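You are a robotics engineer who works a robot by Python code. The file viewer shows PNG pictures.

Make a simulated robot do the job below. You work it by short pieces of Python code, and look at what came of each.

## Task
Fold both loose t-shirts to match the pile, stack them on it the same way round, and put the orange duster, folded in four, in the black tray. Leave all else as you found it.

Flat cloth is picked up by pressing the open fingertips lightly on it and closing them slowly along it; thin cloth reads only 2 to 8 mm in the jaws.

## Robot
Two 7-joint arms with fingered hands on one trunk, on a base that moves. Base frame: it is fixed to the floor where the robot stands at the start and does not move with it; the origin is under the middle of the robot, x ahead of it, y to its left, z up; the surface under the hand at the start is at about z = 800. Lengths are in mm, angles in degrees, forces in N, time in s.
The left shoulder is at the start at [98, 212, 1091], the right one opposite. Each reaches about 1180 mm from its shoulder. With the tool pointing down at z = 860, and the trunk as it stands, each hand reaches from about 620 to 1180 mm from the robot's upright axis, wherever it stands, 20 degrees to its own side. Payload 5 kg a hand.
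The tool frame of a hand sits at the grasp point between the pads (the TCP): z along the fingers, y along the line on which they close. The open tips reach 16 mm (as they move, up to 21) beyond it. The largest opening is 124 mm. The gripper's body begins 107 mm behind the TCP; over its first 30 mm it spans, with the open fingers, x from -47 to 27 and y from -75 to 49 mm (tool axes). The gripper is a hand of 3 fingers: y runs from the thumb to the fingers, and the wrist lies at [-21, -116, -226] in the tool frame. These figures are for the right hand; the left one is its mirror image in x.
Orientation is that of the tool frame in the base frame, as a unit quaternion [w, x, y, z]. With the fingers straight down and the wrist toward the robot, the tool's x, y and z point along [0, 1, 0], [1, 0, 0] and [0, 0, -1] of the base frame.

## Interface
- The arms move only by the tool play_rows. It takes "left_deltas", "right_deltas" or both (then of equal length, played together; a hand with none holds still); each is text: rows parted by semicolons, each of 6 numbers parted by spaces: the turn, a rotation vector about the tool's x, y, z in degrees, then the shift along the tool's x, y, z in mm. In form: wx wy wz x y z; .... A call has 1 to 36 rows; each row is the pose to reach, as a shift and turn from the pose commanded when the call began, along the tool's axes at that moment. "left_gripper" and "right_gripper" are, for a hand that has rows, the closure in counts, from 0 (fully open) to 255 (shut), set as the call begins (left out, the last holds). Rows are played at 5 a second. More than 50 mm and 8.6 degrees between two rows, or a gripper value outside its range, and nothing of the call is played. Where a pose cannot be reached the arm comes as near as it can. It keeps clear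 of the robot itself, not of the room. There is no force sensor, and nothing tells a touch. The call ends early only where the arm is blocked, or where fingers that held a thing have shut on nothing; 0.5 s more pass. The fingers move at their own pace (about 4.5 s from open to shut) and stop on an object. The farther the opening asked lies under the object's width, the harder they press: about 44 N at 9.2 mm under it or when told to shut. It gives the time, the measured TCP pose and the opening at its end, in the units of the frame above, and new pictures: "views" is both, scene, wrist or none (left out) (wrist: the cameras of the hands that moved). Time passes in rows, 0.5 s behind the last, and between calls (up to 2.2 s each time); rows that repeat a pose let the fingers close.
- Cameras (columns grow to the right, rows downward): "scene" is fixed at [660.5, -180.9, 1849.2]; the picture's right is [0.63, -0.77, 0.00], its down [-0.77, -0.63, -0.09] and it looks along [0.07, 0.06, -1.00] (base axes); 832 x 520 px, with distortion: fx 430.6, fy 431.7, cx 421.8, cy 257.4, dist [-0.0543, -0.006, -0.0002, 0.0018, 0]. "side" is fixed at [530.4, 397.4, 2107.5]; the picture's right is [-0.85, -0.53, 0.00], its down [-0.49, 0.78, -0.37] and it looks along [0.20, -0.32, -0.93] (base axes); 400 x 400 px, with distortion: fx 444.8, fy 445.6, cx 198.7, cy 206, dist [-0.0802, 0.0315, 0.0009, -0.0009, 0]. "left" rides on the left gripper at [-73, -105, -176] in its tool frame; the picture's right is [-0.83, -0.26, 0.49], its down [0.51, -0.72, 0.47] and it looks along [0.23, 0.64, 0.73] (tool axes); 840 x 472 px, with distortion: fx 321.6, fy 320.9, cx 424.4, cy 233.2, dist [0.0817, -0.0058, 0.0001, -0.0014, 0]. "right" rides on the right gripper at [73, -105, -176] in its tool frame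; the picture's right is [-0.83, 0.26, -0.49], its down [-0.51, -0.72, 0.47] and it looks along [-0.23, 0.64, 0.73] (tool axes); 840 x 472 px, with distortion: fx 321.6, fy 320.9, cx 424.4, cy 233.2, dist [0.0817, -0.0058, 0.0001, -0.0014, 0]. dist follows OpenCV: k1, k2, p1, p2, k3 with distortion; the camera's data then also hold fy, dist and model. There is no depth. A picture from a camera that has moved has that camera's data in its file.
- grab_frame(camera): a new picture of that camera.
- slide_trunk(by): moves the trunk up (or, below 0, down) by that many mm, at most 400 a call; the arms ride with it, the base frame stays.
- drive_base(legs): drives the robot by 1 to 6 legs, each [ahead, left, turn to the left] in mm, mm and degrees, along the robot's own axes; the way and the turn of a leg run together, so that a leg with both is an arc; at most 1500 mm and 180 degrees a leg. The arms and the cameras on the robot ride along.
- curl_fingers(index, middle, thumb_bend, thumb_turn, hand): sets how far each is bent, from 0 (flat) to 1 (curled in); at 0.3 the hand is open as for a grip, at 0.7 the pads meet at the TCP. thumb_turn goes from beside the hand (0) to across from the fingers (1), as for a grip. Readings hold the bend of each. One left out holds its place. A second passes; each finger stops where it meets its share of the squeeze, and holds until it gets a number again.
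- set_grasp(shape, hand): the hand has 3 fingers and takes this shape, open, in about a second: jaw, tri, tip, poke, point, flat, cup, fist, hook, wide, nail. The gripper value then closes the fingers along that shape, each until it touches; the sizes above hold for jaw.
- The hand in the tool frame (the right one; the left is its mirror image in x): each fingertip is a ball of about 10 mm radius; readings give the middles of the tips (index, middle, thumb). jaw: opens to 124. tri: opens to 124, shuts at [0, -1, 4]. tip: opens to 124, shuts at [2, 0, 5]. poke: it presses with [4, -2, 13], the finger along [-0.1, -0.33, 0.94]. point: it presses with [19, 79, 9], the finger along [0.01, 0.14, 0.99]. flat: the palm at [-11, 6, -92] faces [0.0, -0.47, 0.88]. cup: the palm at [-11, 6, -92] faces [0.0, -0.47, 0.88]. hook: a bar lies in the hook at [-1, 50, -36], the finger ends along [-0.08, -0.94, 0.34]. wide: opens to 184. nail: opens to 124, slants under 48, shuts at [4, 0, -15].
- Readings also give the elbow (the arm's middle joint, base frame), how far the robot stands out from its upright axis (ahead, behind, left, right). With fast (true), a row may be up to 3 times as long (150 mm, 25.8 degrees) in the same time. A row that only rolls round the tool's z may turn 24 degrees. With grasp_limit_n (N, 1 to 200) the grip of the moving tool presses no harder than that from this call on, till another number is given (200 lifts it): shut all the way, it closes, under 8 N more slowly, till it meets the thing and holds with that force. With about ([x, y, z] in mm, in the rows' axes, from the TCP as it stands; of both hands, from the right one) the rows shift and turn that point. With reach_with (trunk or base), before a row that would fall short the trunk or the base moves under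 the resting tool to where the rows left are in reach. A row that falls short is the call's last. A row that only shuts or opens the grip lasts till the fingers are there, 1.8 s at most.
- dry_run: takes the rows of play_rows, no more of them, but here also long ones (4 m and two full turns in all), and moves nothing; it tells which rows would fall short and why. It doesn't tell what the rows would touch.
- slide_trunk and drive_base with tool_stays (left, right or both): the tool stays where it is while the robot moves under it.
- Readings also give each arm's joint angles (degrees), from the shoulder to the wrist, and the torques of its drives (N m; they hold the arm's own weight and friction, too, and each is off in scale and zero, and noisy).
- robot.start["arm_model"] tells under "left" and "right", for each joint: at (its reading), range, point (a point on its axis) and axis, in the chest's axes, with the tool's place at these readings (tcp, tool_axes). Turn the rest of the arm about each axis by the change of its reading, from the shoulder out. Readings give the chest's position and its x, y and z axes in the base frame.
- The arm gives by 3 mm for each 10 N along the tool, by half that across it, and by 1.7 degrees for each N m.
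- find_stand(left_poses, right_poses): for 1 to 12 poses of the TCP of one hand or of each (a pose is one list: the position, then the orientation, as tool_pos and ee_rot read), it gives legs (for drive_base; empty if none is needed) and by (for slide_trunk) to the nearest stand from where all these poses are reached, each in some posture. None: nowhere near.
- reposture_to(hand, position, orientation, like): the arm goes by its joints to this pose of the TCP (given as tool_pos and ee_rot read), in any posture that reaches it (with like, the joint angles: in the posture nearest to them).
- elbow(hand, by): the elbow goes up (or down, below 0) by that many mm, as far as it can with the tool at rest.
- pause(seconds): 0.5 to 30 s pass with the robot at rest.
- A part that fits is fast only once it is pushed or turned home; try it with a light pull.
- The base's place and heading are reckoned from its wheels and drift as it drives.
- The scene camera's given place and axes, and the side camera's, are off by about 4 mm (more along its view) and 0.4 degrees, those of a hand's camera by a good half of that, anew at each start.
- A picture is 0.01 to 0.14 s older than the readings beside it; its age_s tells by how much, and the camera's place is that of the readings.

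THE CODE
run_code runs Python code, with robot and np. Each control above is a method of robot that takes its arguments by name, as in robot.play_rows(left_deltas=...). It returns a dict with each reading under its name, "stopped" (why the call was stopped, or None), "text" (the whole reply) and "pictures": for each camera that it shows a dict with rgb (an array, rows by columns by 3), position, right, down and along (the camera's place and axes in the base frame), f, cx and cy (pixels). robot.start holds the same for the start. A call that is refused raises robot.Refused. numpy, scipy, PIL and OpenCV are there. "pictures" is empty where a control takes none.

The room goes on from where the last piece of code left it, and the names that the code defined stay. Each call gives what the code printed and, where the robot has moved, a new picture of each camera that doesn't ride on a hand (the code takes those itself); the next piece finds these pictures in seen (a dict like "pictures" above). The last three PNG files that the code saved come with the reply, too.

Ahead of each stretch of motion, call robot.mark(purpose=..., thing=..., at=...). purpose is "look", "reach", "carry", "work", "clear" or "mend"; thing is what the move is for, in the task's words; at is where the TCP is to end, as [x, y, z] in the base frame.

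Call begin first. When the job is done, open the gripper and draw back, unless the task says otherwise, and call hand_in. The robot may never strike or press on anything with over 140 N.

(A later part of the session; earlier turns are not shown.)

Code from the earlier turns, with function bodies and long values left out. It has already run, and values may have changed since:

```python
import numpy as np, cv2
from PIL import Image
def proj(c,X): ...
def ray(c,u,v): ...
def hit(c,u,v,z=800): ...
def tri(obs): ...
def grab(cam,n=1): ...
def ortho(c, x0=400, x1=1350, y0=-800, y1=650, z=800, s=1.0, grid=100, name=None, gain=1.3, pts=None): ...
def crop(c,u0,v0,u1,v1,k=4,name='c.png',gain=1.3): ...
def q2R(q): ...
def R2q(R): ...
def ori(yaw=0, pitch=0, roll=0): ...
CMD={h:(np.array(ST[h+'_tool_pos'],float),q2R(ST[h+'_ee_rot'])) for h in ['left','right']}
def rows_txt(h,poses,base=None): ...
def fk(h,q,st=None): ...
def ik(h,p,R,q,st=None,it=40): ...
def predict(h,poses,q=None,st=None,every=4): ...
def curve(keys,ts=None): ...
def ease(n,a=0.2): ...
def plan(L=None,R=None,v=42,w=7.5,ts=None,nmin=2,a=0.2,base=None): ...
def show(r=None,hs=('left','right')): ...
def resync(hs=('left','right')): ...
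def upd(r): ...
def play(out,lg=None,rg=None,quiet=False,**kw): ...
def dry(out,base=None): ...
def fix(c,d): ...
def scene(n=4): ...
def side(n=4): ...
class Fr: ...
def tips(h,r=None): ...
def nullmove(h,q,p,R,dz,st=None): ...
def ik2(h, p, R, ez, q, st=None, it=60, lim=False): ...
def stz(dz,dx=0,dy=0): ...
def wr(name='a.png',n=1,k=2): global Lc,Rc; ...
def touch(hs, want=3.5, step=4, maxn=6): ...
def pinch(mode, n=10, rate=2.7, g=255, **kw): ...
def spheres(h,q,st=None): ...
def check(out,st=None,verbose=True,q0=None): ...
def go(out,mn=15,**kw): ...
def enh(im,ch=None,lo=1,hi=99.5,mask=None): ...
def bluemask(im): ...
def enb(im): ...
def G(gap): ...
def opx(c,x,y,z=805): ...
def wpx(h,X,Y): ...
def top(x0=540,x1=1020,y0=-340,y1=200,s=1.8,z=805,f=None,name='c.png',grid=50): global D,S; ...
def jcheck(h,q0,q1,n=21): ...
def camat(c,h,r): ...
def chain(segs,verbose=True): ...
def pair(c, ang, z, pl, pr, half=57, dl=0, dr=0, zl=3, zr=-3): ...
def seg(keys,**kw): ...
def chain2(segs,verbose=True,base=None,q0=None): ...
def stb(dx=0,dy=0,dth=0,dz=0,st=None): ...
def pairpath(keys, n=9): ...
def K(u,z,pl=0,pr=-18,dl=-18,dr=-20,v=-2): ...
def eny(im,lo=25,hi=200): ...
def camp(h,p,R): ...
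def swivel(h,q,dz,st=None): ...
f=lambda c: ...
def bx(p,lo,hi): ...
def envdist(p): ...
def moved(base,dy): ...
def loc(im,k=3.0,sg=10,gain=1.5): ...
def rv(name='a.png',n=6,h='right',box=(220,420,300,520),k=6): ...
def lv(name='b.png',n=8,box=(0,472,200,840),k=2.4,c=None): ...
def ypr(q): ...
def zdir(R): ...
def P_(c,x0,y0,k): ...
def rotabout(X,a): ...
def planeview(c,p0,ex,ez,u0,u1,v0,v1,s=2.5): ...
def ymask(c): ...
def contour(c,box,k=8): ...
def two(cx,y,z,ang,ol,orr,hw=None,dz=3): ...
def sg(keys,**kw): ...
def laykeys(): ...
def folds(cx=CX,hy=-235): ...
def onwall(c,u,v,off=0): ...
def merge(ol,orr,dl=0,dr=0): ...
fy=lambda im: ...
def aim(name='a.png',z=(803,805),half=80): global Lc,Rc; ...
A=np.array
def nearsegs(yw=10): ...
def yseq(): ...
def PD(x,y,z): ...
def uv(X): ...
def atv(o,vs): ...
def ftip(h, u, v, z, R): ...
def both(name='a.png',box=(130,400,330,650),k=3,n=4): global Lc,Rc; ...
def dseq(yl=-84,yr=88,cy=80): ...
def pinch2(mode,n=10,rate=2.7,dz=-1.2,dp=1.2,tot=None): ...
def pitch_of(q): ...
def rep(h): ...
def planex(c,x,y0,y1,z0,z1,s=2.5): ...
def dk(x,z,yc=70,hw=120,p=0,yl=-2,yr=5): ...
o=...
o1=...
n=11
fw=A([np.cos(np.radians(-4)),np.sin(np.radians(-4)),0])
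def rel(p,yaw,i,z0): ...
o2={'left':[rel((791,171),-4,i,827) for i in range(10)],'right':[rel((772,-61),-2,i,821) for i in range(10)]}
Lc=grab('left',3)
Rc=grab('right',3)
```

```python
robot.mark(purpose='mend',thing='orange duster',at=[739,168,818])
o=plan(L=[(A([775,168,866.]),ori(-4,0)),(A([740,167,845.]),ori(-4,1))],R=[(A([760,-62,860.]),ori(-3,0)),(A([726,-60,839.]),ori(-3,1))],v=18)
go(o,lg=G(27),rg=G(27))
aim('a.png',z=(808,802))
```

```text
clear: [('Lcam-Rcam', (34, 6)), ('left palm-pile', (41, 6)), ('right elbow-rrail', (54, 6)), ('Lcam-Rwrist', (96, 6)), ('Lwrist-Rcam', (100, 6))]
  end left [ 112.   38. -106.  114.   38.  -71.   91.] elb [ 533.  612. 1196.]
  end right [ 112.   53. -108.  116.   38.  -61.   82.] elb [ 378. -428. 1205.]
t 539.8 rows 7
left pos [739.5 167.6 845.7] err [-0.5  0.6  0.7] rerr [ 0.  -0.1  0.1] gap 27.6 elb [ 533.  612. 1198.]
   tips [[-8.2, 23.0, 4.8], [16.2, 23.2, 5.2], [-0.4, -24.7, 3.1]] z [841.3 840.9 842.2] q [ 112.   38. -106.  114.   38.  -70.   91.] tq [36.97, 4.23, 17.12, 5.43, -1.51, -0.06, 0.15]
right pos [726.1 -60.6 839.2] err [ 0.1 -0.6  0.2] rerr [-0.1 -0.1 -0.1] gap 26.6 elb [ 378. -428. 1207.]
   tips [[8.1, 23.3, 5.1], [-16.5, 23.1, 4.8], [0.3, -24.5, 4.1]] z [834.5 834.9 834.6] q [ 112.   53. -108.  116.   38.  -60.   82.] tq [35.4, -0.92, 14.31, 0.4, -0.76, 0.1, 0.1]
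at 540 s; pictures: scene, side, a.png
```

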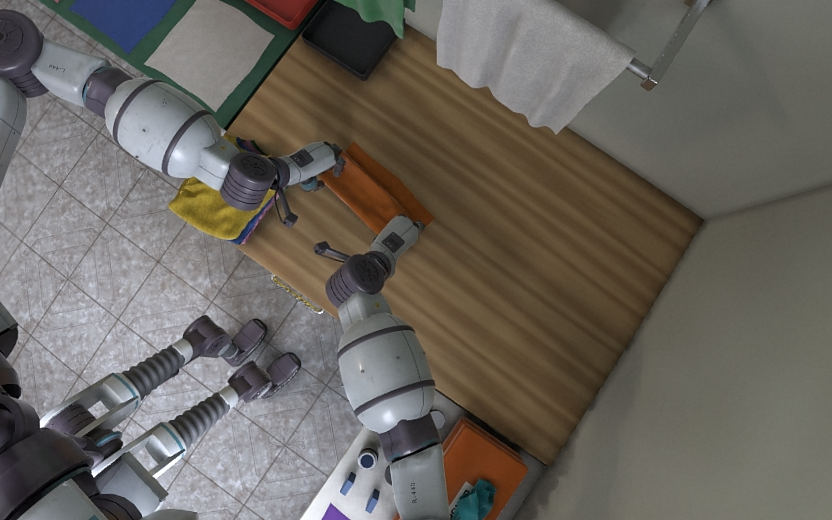

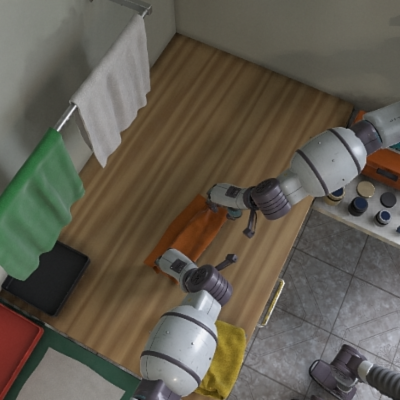

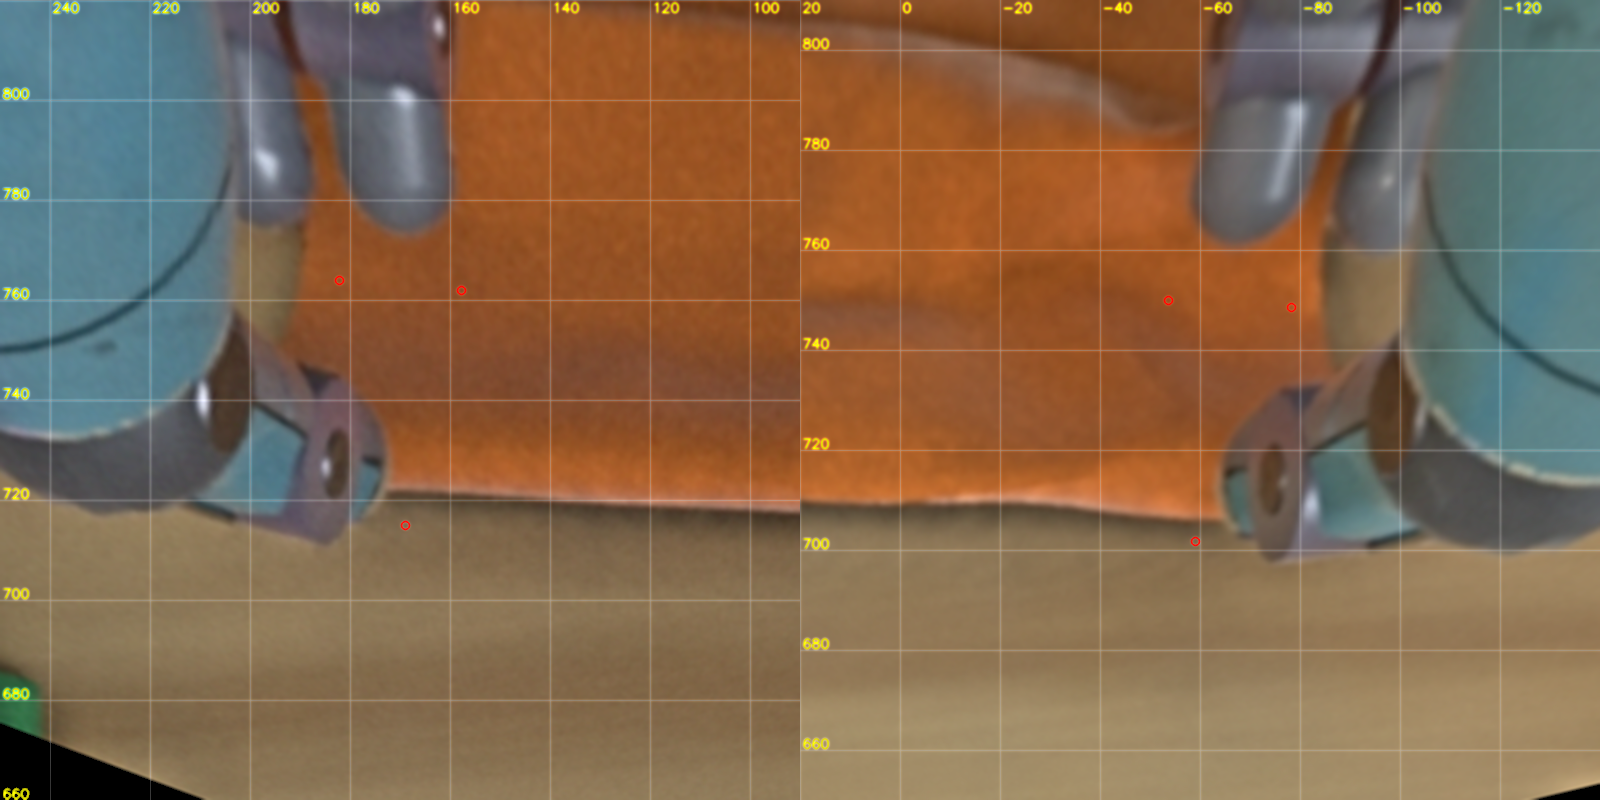

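```python
o=plan(L=[(A([736,165,830.]),ori(-4,.8)),(A([736,165,817.]),ori(-4,.8))],R=[(A([720,-57,823.]),ori(-3,.6)),(A([720,-57,810.]),ori(-3,.6))],v=12)
go(o,quiet=True); rep('left'); rep('right')
touch(['left','right'],want=3.5,step=3.5); rep('left'); rep('right')
```

```text
clear: [('left palm-pile', (23, 2)), ('Lcam-Rcam', (29, 2)), ('right elbow-rrail', (56, 0)), ('right palm-table', (78, 2)), ('left palm-table', (85, 2))]
  end left [ 110.   37. -107.  113.   36.  -70.   93.] elb [ 535.  606. 1182.]
  end right [ 110.   52. -109.  115.   35.  -60.   84.] elb [ 382. -423. 1193.]
left z 817.7 lag 0.7 pitch (np.float64(1.14), np.float64(-0.12)) cmd 0.8 tips [[-8.2, 23.0, 4.8], [16.2, 23.2, 5.2], [-0.4, -24.7, 3.1]] [0.62, 0.62, 0.61, 1.0]
right z 811.1 lag 1.1 pitch (np.float64(0.49), np.float64(-0.15)) cmd 0.6 tips [[8.1, 23.3, 5.1], [-15.1, 21.8, 5.1], [-0.4, -24.2, 2.3]] [0.62, 0.62, 0.61, 1.0]
{'left': (816.5, np.float64(3.0)), 'right': (810.9, np.float64(4.4))}
left z 816.5 lag 3.0 pitch (np.float64(1.14), np.float64(-0.12)) cmd 0.8 tips [[-8.2, 23.0, 4.8], [16.2, 23.2, 5.2], [0.8, -25.5, 2.6]] [0.62, 0.62, 0.61, 1.0]
right z 810.9 lag 4.4 pitch (np.float64(0.49), np.float64(0.01)) cmd 0.6 tips [[8.1, 23.3, 5.1], [-15.3, 23.4, 3.9], [-0.4, -24.2, 2.3]] [0.62, 0.62, 0.61, 1.0]
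at 541 s; pictures: scene, side
```

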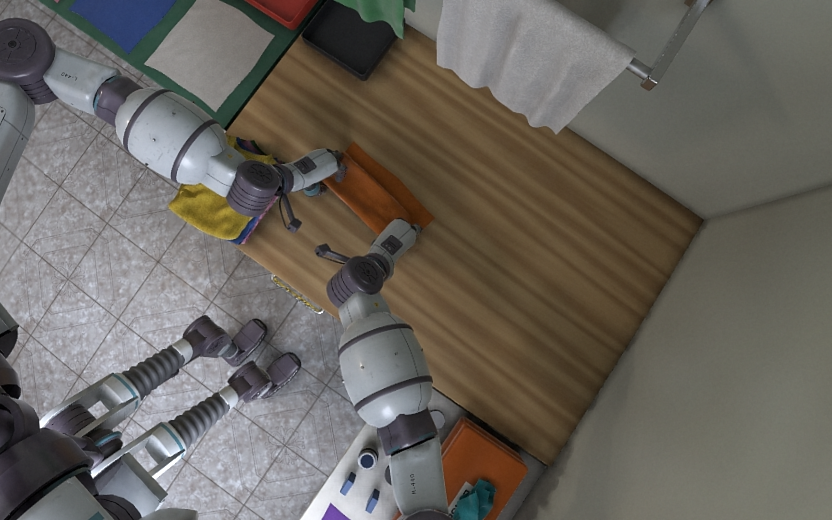

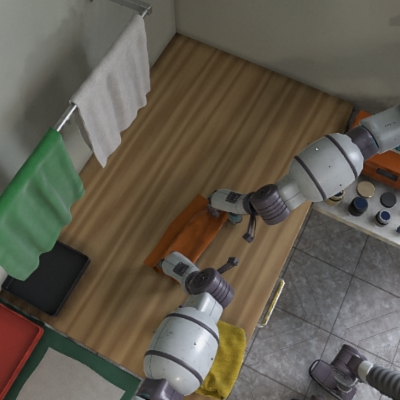

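```python
pinch2({'left':1,'right':1},n=10,rate=2.2,tot=11,dz=-0.8,dp={'left':-1.0,'right':-0.2})
o=plan(L=[(CMD['left'][0]+[8,0,38],CMD['left'][1])],R=[(CMD['right'][0]+[8,0,39],CMD['right'][1])],v=14); go(o,quiet=True); rep('left'); rep('right')
both('a19.png',box=(100,420,300,720),k=2.2)
```

```text
t 543.7 rows 10
left pos [745.6 163.7 817.1] err [-1.4 -0.5  4.4] rerr [-0.1 -0.2  0.2] gap 0.0 elb [ 536.  603. 1182.]
   tips [[-9.1, 7.1, 6.2], [15.8, 0.7, 3.9], [0.3, -8.5, 3.3]] z [810.9 813.1 813.8] q [ 110.   36. -107.  111.   38.  -68.   91.] tq [33.55, 6.06, 15.34, 4.45, -1.01, -0.18, 0.07]
right pos [730.6 -56.7 810.1] err [-0.4  0.9  4.4] rerr [-0.1  0.  -0.2] gap 0.0 elb [ 388. -419. 1193.]
   tips [[9.0, 0.0, 3.1], [-17.0, 2.1, 2.0], [-1.7, -8.1, 2.1]] z [807.  808.1 807.9] q [ 110.   51. -109.  114.   36.  -59.   82.] tq [30.13, 0.85, 9.97, -0.96, -0.26, -0.92, -0.08]
clear: [('Lcam-Rcam', (29, 3)), ('left palm-pile', (31, 0)), ('right elbow-rrail', (61, 3)), ('right palm-table', (82, 0)), ('left palm-table', (89, 0))]
  end left [ 113.   37. -106.  111.   41.  -69.   89.] elb [ 536.  605. 1202.]
  end right [ 113.   51. -108.  114.   40.  -60.   80.] elb [ 386. -421. 1212.]
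left z 851.5 lag 0.8 pitch (np.float64(-0.24), np.float64(-0.09)) cmd -0.2 tips [[-9.1, 7.1, 6.2], [15.8, 0.7, 3.9], [0.3, -8.5, 3.3]] [0.69, 0.72, 0.7, 1.0]
right z 844.0 lag -0.7 pitch (np.float64(0.41), np.float64(-0.07)) cmd 0.4 tips [[9.5, -0.1, 3.9], [-14.8, 3.2, 3.9], [-0.7, -8.8, 1.6]] [0.71, 0.72, 0.7, 1.0]
at 546 s; pictures: scene, side, a19.png
```

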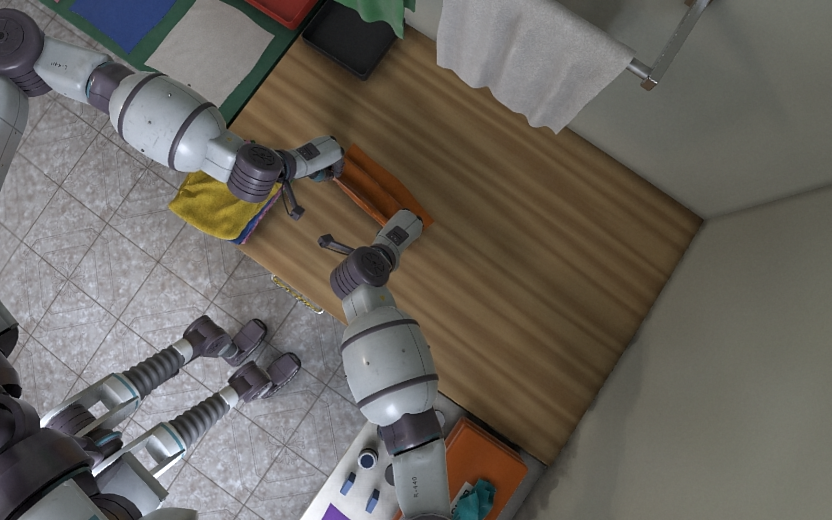

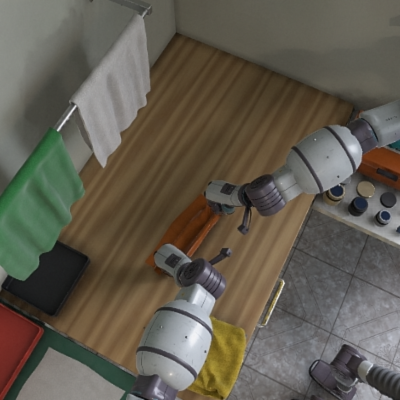

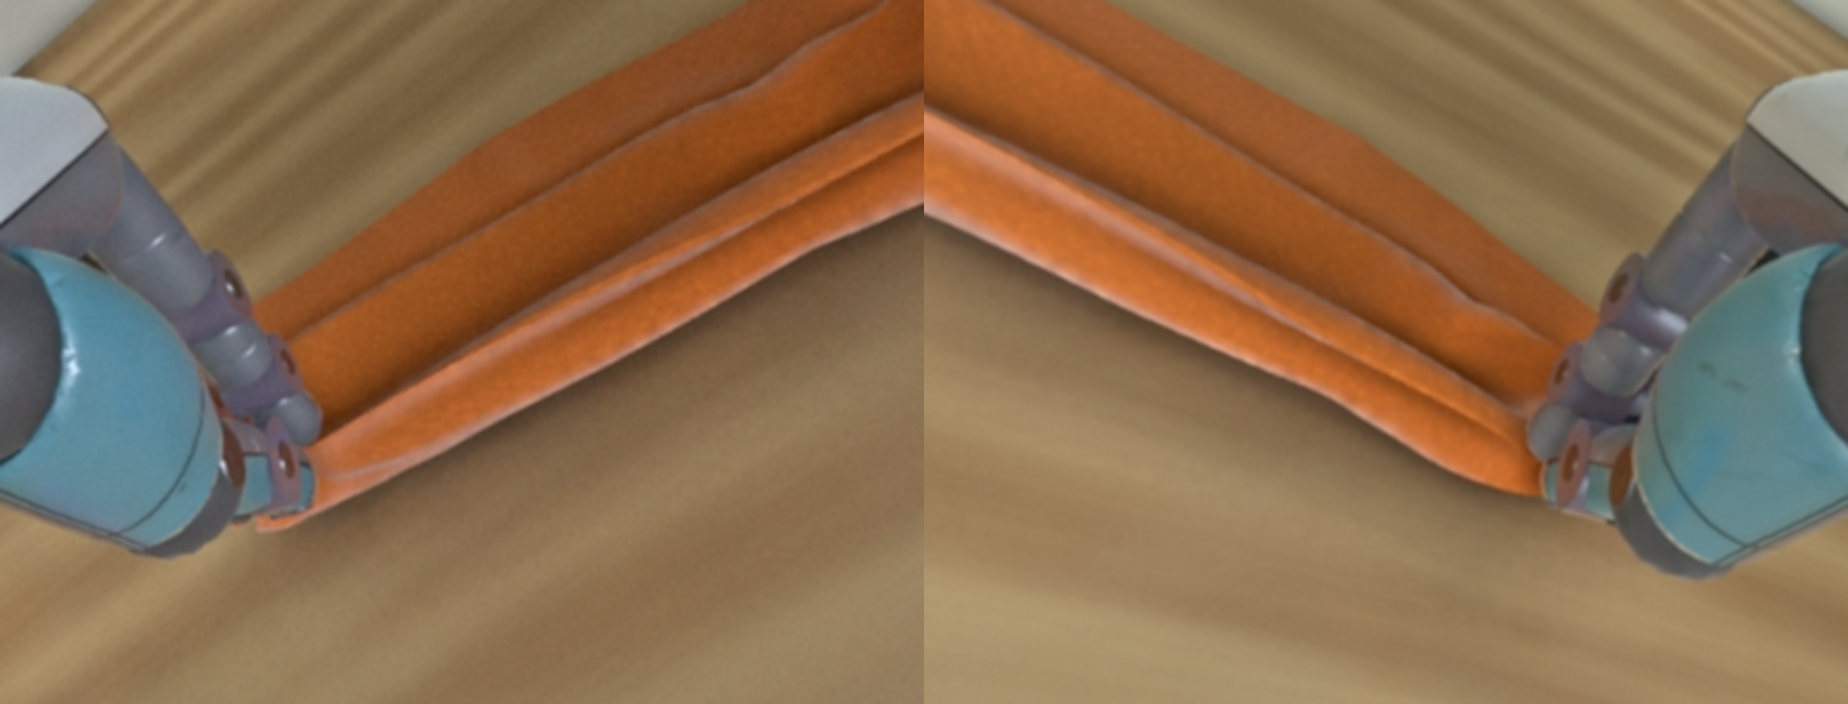

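```python
o=plan(L=[(A([800,164,920.]),ori(-3,0)),(A([868,165,985.]),ori(-2,0))],R=[(A([790,-57,914.]),ori(-1,0)),(A([868,-57,979.]),ori(1,0))],v=26); go(o)
Lc=grab('left',3);Rc=grab('right',3); Image.fromarray(np.vstack([loc(cv2.resize(c['rgb'],None,fx=1.7,fy=1.7,interpolation=cv2.INTER_CUBIC),1,20,1.3) for c in (Lc,Rc)])).save('a20.png')
D=side(); S=scene()
a=loc(cv2.resize(D['rgb'][150:280,110:240],None,fx=7,fy=7,interpolation=cv2.INTER_CUBIC),1.2,25,1.3)
b=loc(cv2.resize(S['rgb'][100:230,330:460],None,fx=7,fy=7,interpolation=cv2.INTER_CUBIC),1.2,25,1.3)
Image.fromarray(np.hstack([a,b])).save('p3.png')
```

```text
clear: [('Lcam-Rcam', (29, 3)), ('right elbow-rrail', (60, 1)), ('left palm-pile', (61, 0)), ('Lcam-Rwrist', (91, 0)), ('Lwrist-Rcam', (95, 3))]
  end left [ 121.   33. -100.   97.   57.  -69.   75.] elb [ 551.  581. 1270.]
  end right [ 123.   44. -103.   97.   62.  -58.   58.] elb [ 433. -380. 1272.]
t 548.3 rows 9
left pos [868.2 165.  986.2] err [0.2 0.  1.2] rerr [-0.1 -0.2  0.2] gap 0.0 elb [ 550.  582. 1267.]
   tips [[-9.1, 7.1, 6.2], [15.8, 0.7, 3.9], [0.3, -8.5, 3.3]] z [980.  982.2 982.9] q [121.  34. -99.  98.  57. -69.  74.] tq [42.67, 4.91, 18.86, 1.75, -1.49, 0.22, 0.16]
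right pos [868.7 -57.9 978.3] err [ 0.7 -0.9 -0.7] rerr [-0.1  0.1  0.1] gap 0.0 elb [ 433. -380. 1271.]
   tips [[9.5, -0.1, 3.9], [-14.8, 3.2, 3.9], [-0.7, -8.8, 1.6]] z [974.4 974.4 976.7] q [ 122.   44. -102.   97.   62.  -58.   58.] tq [42.83, -2.89, 15.55, -4.37, -0.75, 0.44, 0.09]
at 549 s; pictures: scene, side, a20.png, p3.png
```

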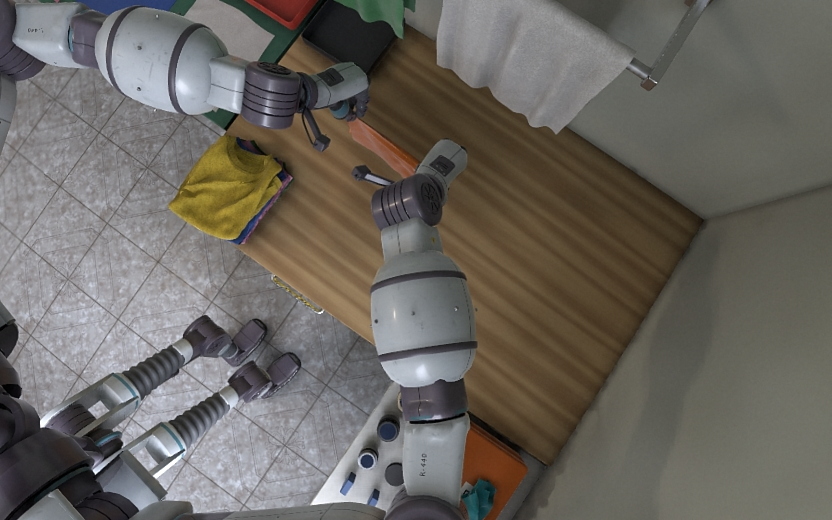

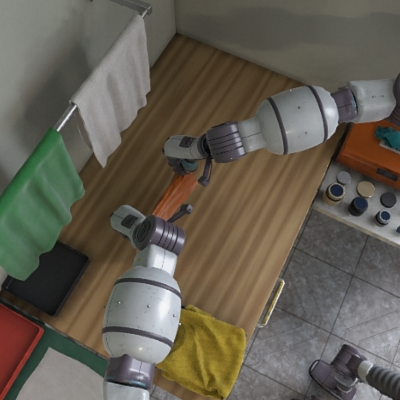

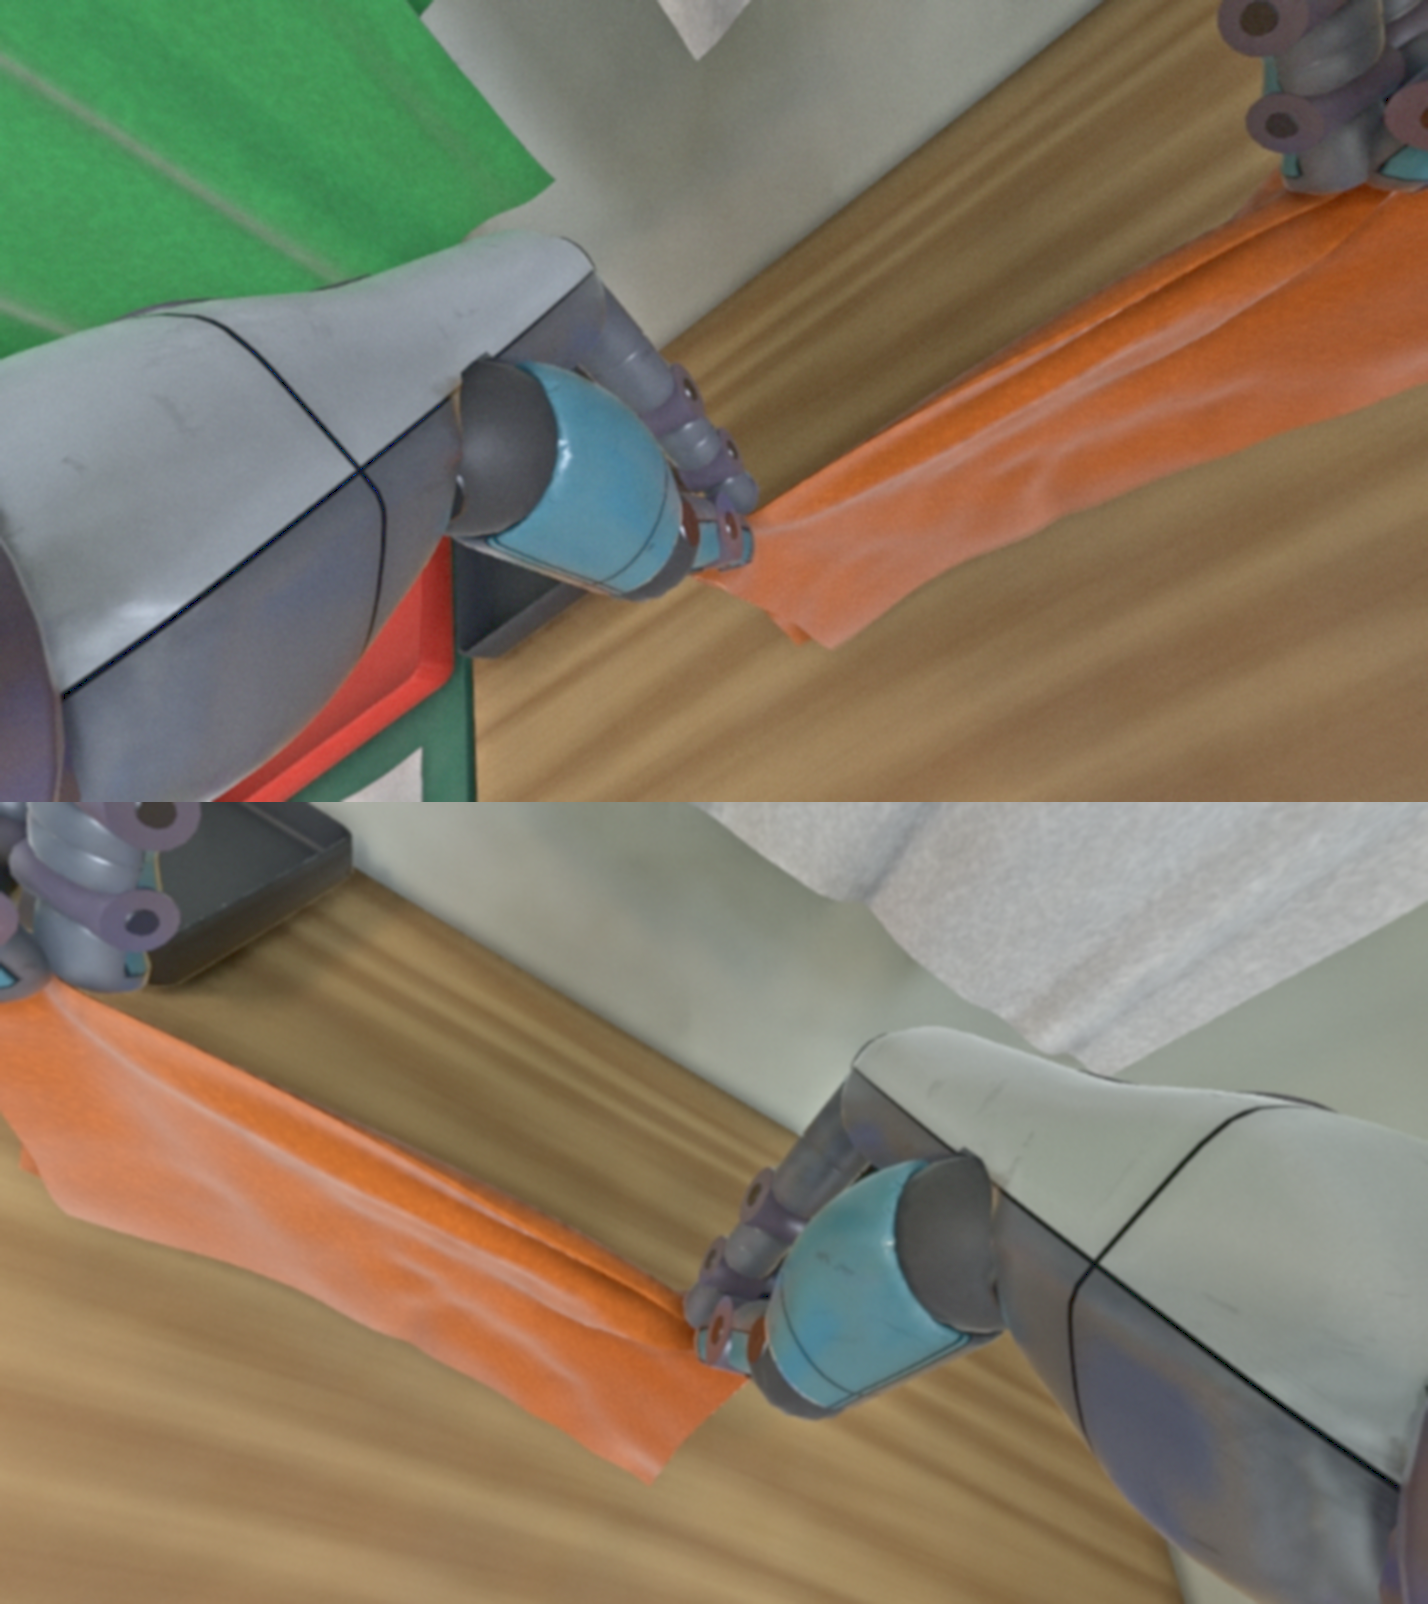

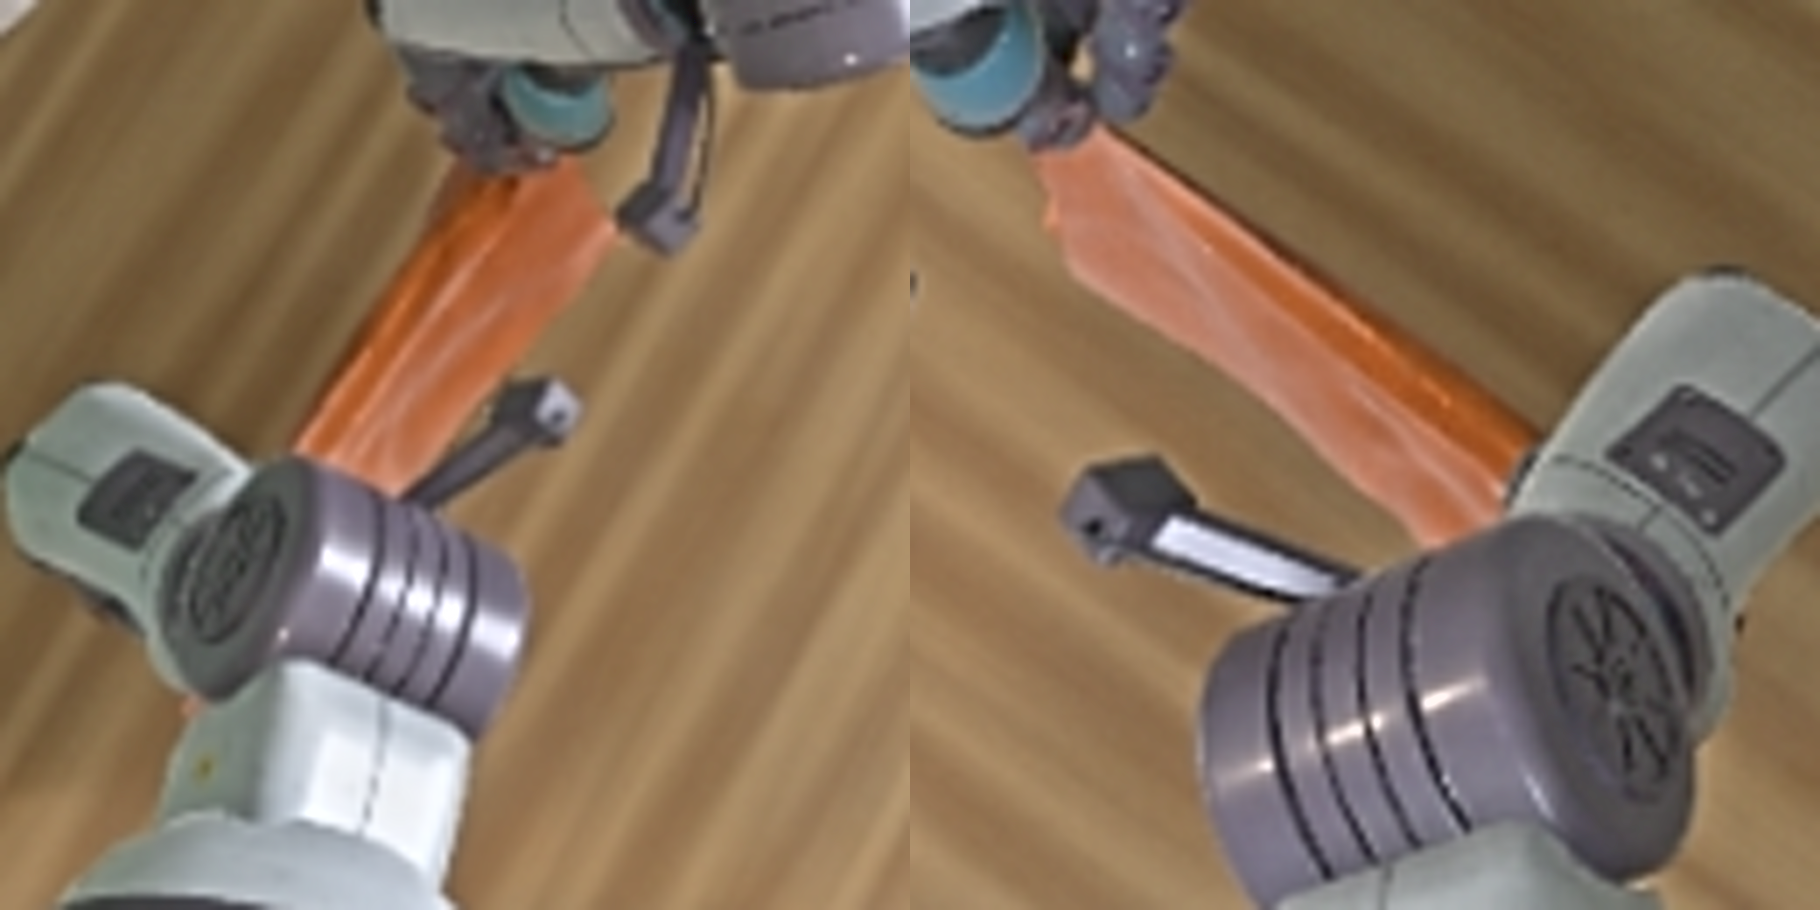

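```python
l_=P_(Lc,0,0,1.7); r_=P_(Rc,0,-472,1.7)
for n,a,b in [('front BL',(830,648),(68,1212)),('back BL',(797,642),(21,1166))]:
    X,e=tri([l_(*a),r_(*b)]); print(n,X.round(),np.round(e,1))
d_=P_(D,110,150,7)
print(tri([r_(652,1484),d_(616,228)]))
Image.fromarray(np.hstack([loc(cv2.resize(Lc['rgb'][300:400,400:540],None,fx=6.5,fy=6.5,interpolation=cv2.INTER_CUBIC),1.5,20,1.2),loc(cv2.resize(Rc['rgb'][160:260,0:140],None,fx=6.5,fy=6.5,interpolation=cv2.INTER_CUBIC),1.5,20,1.2)])).save('p4.png')
```

```text
front BL [851. 192. 816.] [0.8 0.8]
back BL [853. 200. 845.] [1.3 1.3]
(array([813.1963912 , -59.79269534, 953.46219944]), [np.float64(3.235718761132854), np.float64(3.2357187611330946)])
at 549 s; pictures: p4.png
```

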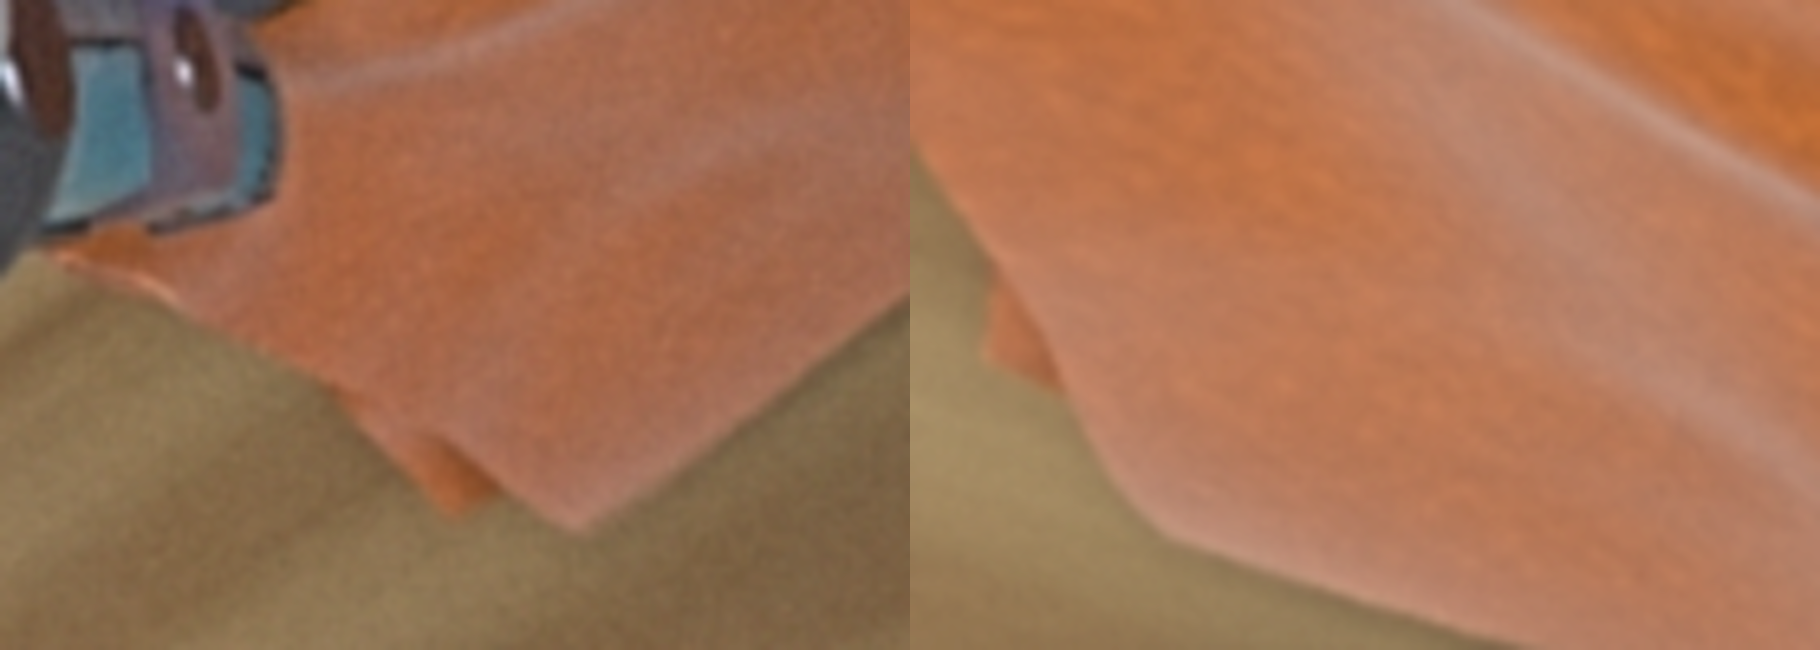

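```python
robot.mark(purpose='work',thing='orange duster',at=[738,165,823])
def dk2(x,z,p=0): return (A([x,165,z+0.]),ori(-2,p)),(A([x,-57,z-6.5]),ori(1,p))
pts=[(876,981),(872,971),(866,963),(868,957),(878,953),(888,950),(886,945),(876,941),(864,937),(846,930),(824,918),(800,901),(778,881),(762,861),(750,843)]
ps=[dk2(x,z) for x,z in pts]
go({'left':[p[0] for p in ps],'right':[p[1] for p in ps]})
top(660,960,-150,290,s=2.1,name='t20.png',z=803); 
Lc=grab('left',3);Rc=grab('right',3); Image.fromarray(np.vstack([loc(cv2.resize(c['rgb'],None,fx=1.7,fy=1.7,interpolation=cv2.INTER_CUBIC),1,20,1.3) for c in (Lc,Rc)])).save('a21.png')
```

```text
clear: [('Lcam-Rcam', (32, 14)), ('left palm-pile', (45, 14)), ('right elbow-rrail', (62, 14)), ('left palm-towelG', (82, 5)), ('Lcam-Rwrist', (94, 0))]
  end left [ 112.   36. -106.  112.   40.  -71.   91.] elb [ 538.  604. 1195.]
  end right [ 112.   51. -107.  112.   41.  -56.   75.] elb [ 389. -420. 1206.]
t 553.0 rows 15
left pos [749.  164.9 844.6] err [-1.  -0.1  1.6] rerr [-0.1 -0.2  0.2] gap 0.0 elb [ 537.  604. 1198.]
   tips [[-9.1, 7.1, 6.2], [15.8, 0.7, 3.9], [0.3, -8.5, 3.3]] z [838.4 840.6 841.3] q [ 112.   36. -106.  112.   40.  -71.   92.] tq [38.02, 4.14, 17.66, 4.33, -1.44, -0.02, 0.03]
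right pos [750.6 -57.7 835.7] err [ 0.6 -0.7 -0.8] rerr [-0.2  0.1  0.1] gap 0.0 elb [ 388. -420. 1206.]
   tips [[9.5, -0.1, 3.9], [-14.8, 3.2, 3.9], [-0.7, -8.8, 1.6]] z [831.8 831.8 834.1] q [ 112.   51. -108.  112.   41.  -56.   75.] tq [37.36, -0.55, 14.81, -1.17, -0.6, 0.21, 0.03]
at 553 s; pictures: scene, side, t20.png, a21.png
```

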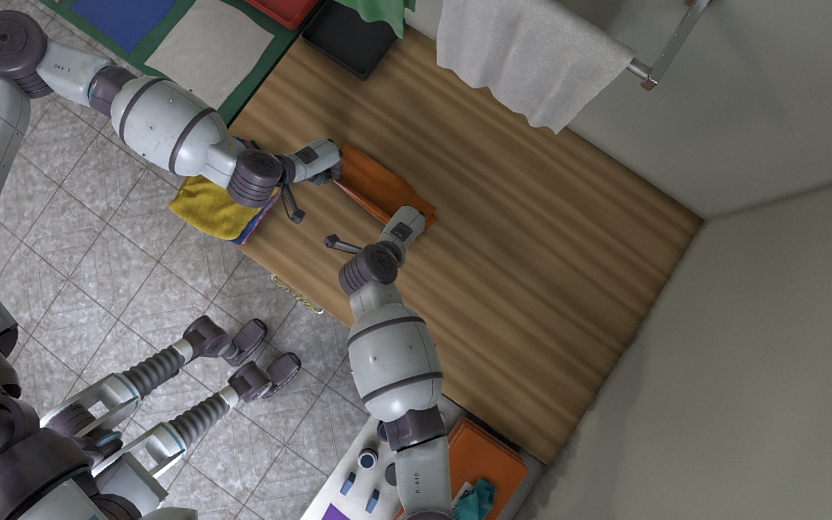

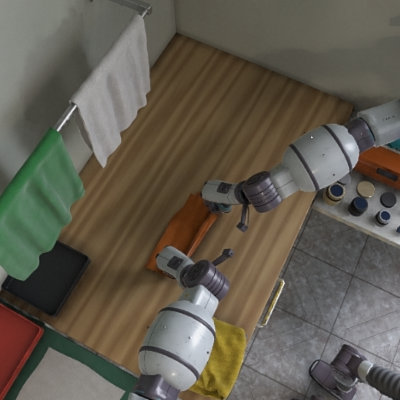

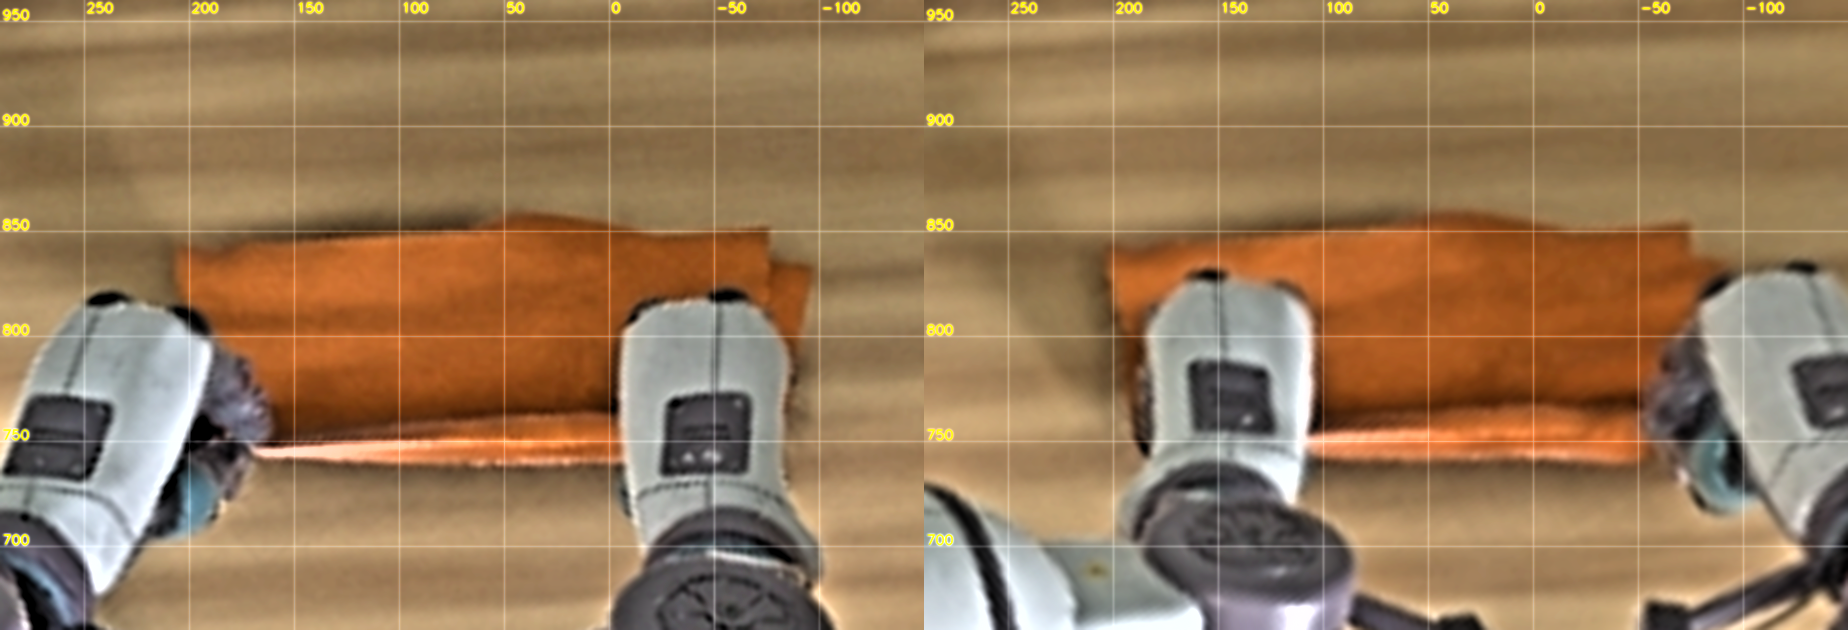

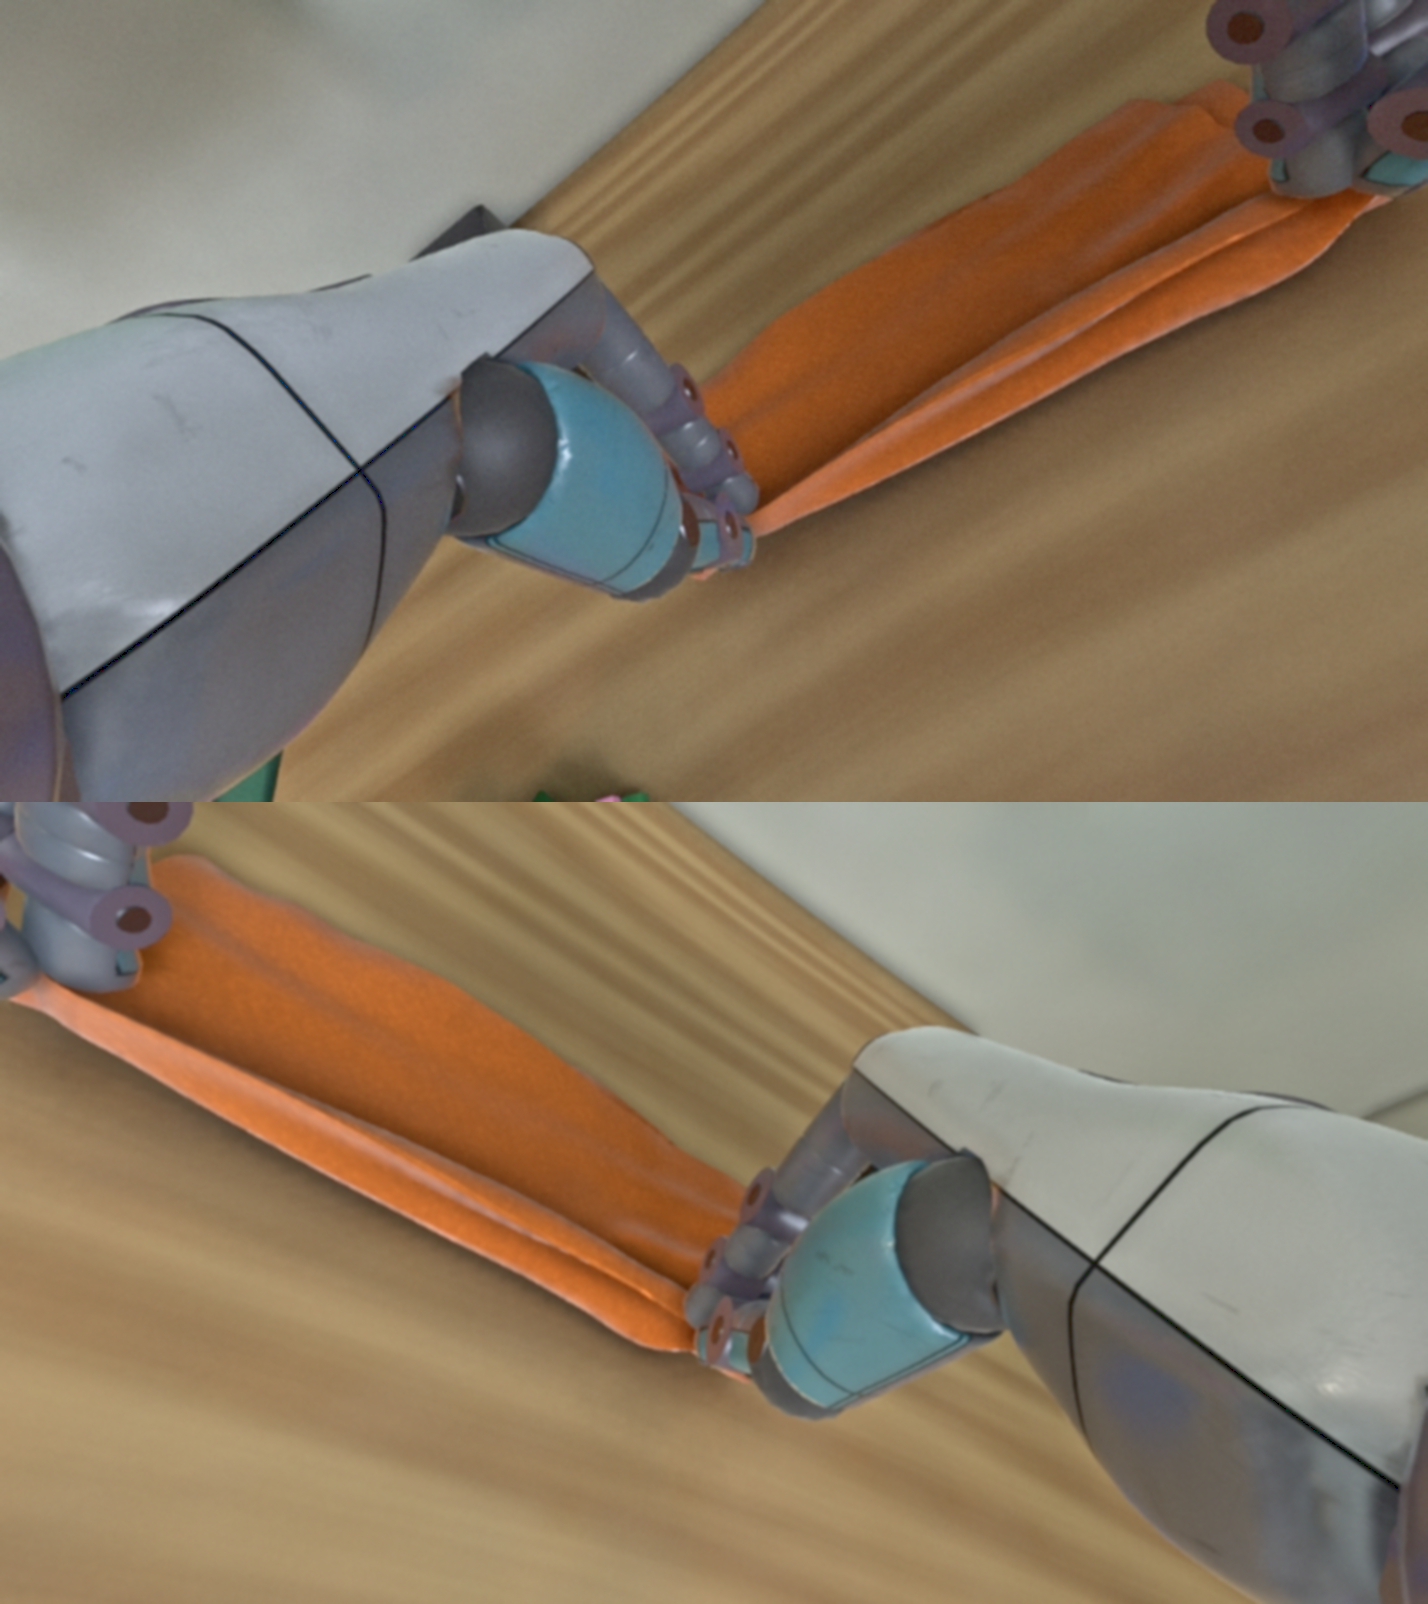

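```python
robot.mark(purpose='mend',thing='orange duster',at=[745,165,838])
o=plan(**seg([dk2(800,915),dk2(870,975),dk2(915,1000)]),v=30); 
pts=[(916,1000),(914,996),(904,987),(888,976),(868,963),(846,948),(823,930),(801,910),(781,888),(765,867),(753,850),(746,839)]
ps=[dk2(x,z) for x,z in pts]
go({'left':o['left']+[p[0] for p in ps],'right':o['right']+[p[1] for p in ps]})
top(660,960,-150,290,s=2.1,name='t21.png',z=803); 
Lc=grab('left',3);Rc=grab('right',3); Image.fromarray(np.vstack([loc(cv2.resize(c['rgb'],None,fx=1.7,fy=1.7,interpolation=cv2.INTER_CUBIC),1,20,1.3) for c in (Lc,Rc)])).save('a22.png')
```

```text
clear: [('Lcam-Rcam', (32, 21)), ('left palm-pile', (41, 21)), ('left palm-towelG', (54, 10)), ('right elbow-rrail', (62, 21)), ('right palm-towelW', (71, 10))]
  end left [ 112.   36. -107.  112.   40.  -71.   92.] elb [ 538.  603. 1197.]
  end right [ 113.   51. -108.  112.   41.  -56.   76.] elb [ 388. -420. 1207.]
t 557.9 rows 22
left pos [745.7 164.8 839.8] err [-0.3 -0.2  0.8] rerr [-0.1 -0.2  0.2] gap 0.0 elb [ 537.  605. 1194.]
   tips [[-9.1, 7.1, 6.2], [15.8, 0.7, 3.9], [0.3, -8.5, 3.3]] z [833.6 835.8 836.5] q [ 111.   37. -106.  112.   39.  -71.   92.] tq [37.83, 4.76, 17.55, 4.6, -1.41, 0.03, 0.1]
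right pos [746.2 -57.8 831.9] err [ 0.2 -0.8 -0.6] rerr [0.2 0.1 0. ] gap 0.0 elb [ 388. -420. 1206.]
   tips [[9.5, -0.1, 3.9], [-14.8, 3.2, 3.9], [-0.7, -8.8, 1.6]] z [828.  828.  830.3] q [ 112.   51. -108.  112.   41.  -56.   76.] tq [36.93, -0.77, 13.86, -1.2, -0.67, 0.21, -0.03]
at 558 s; pictures: scene, side, t21.png, a22.png
```

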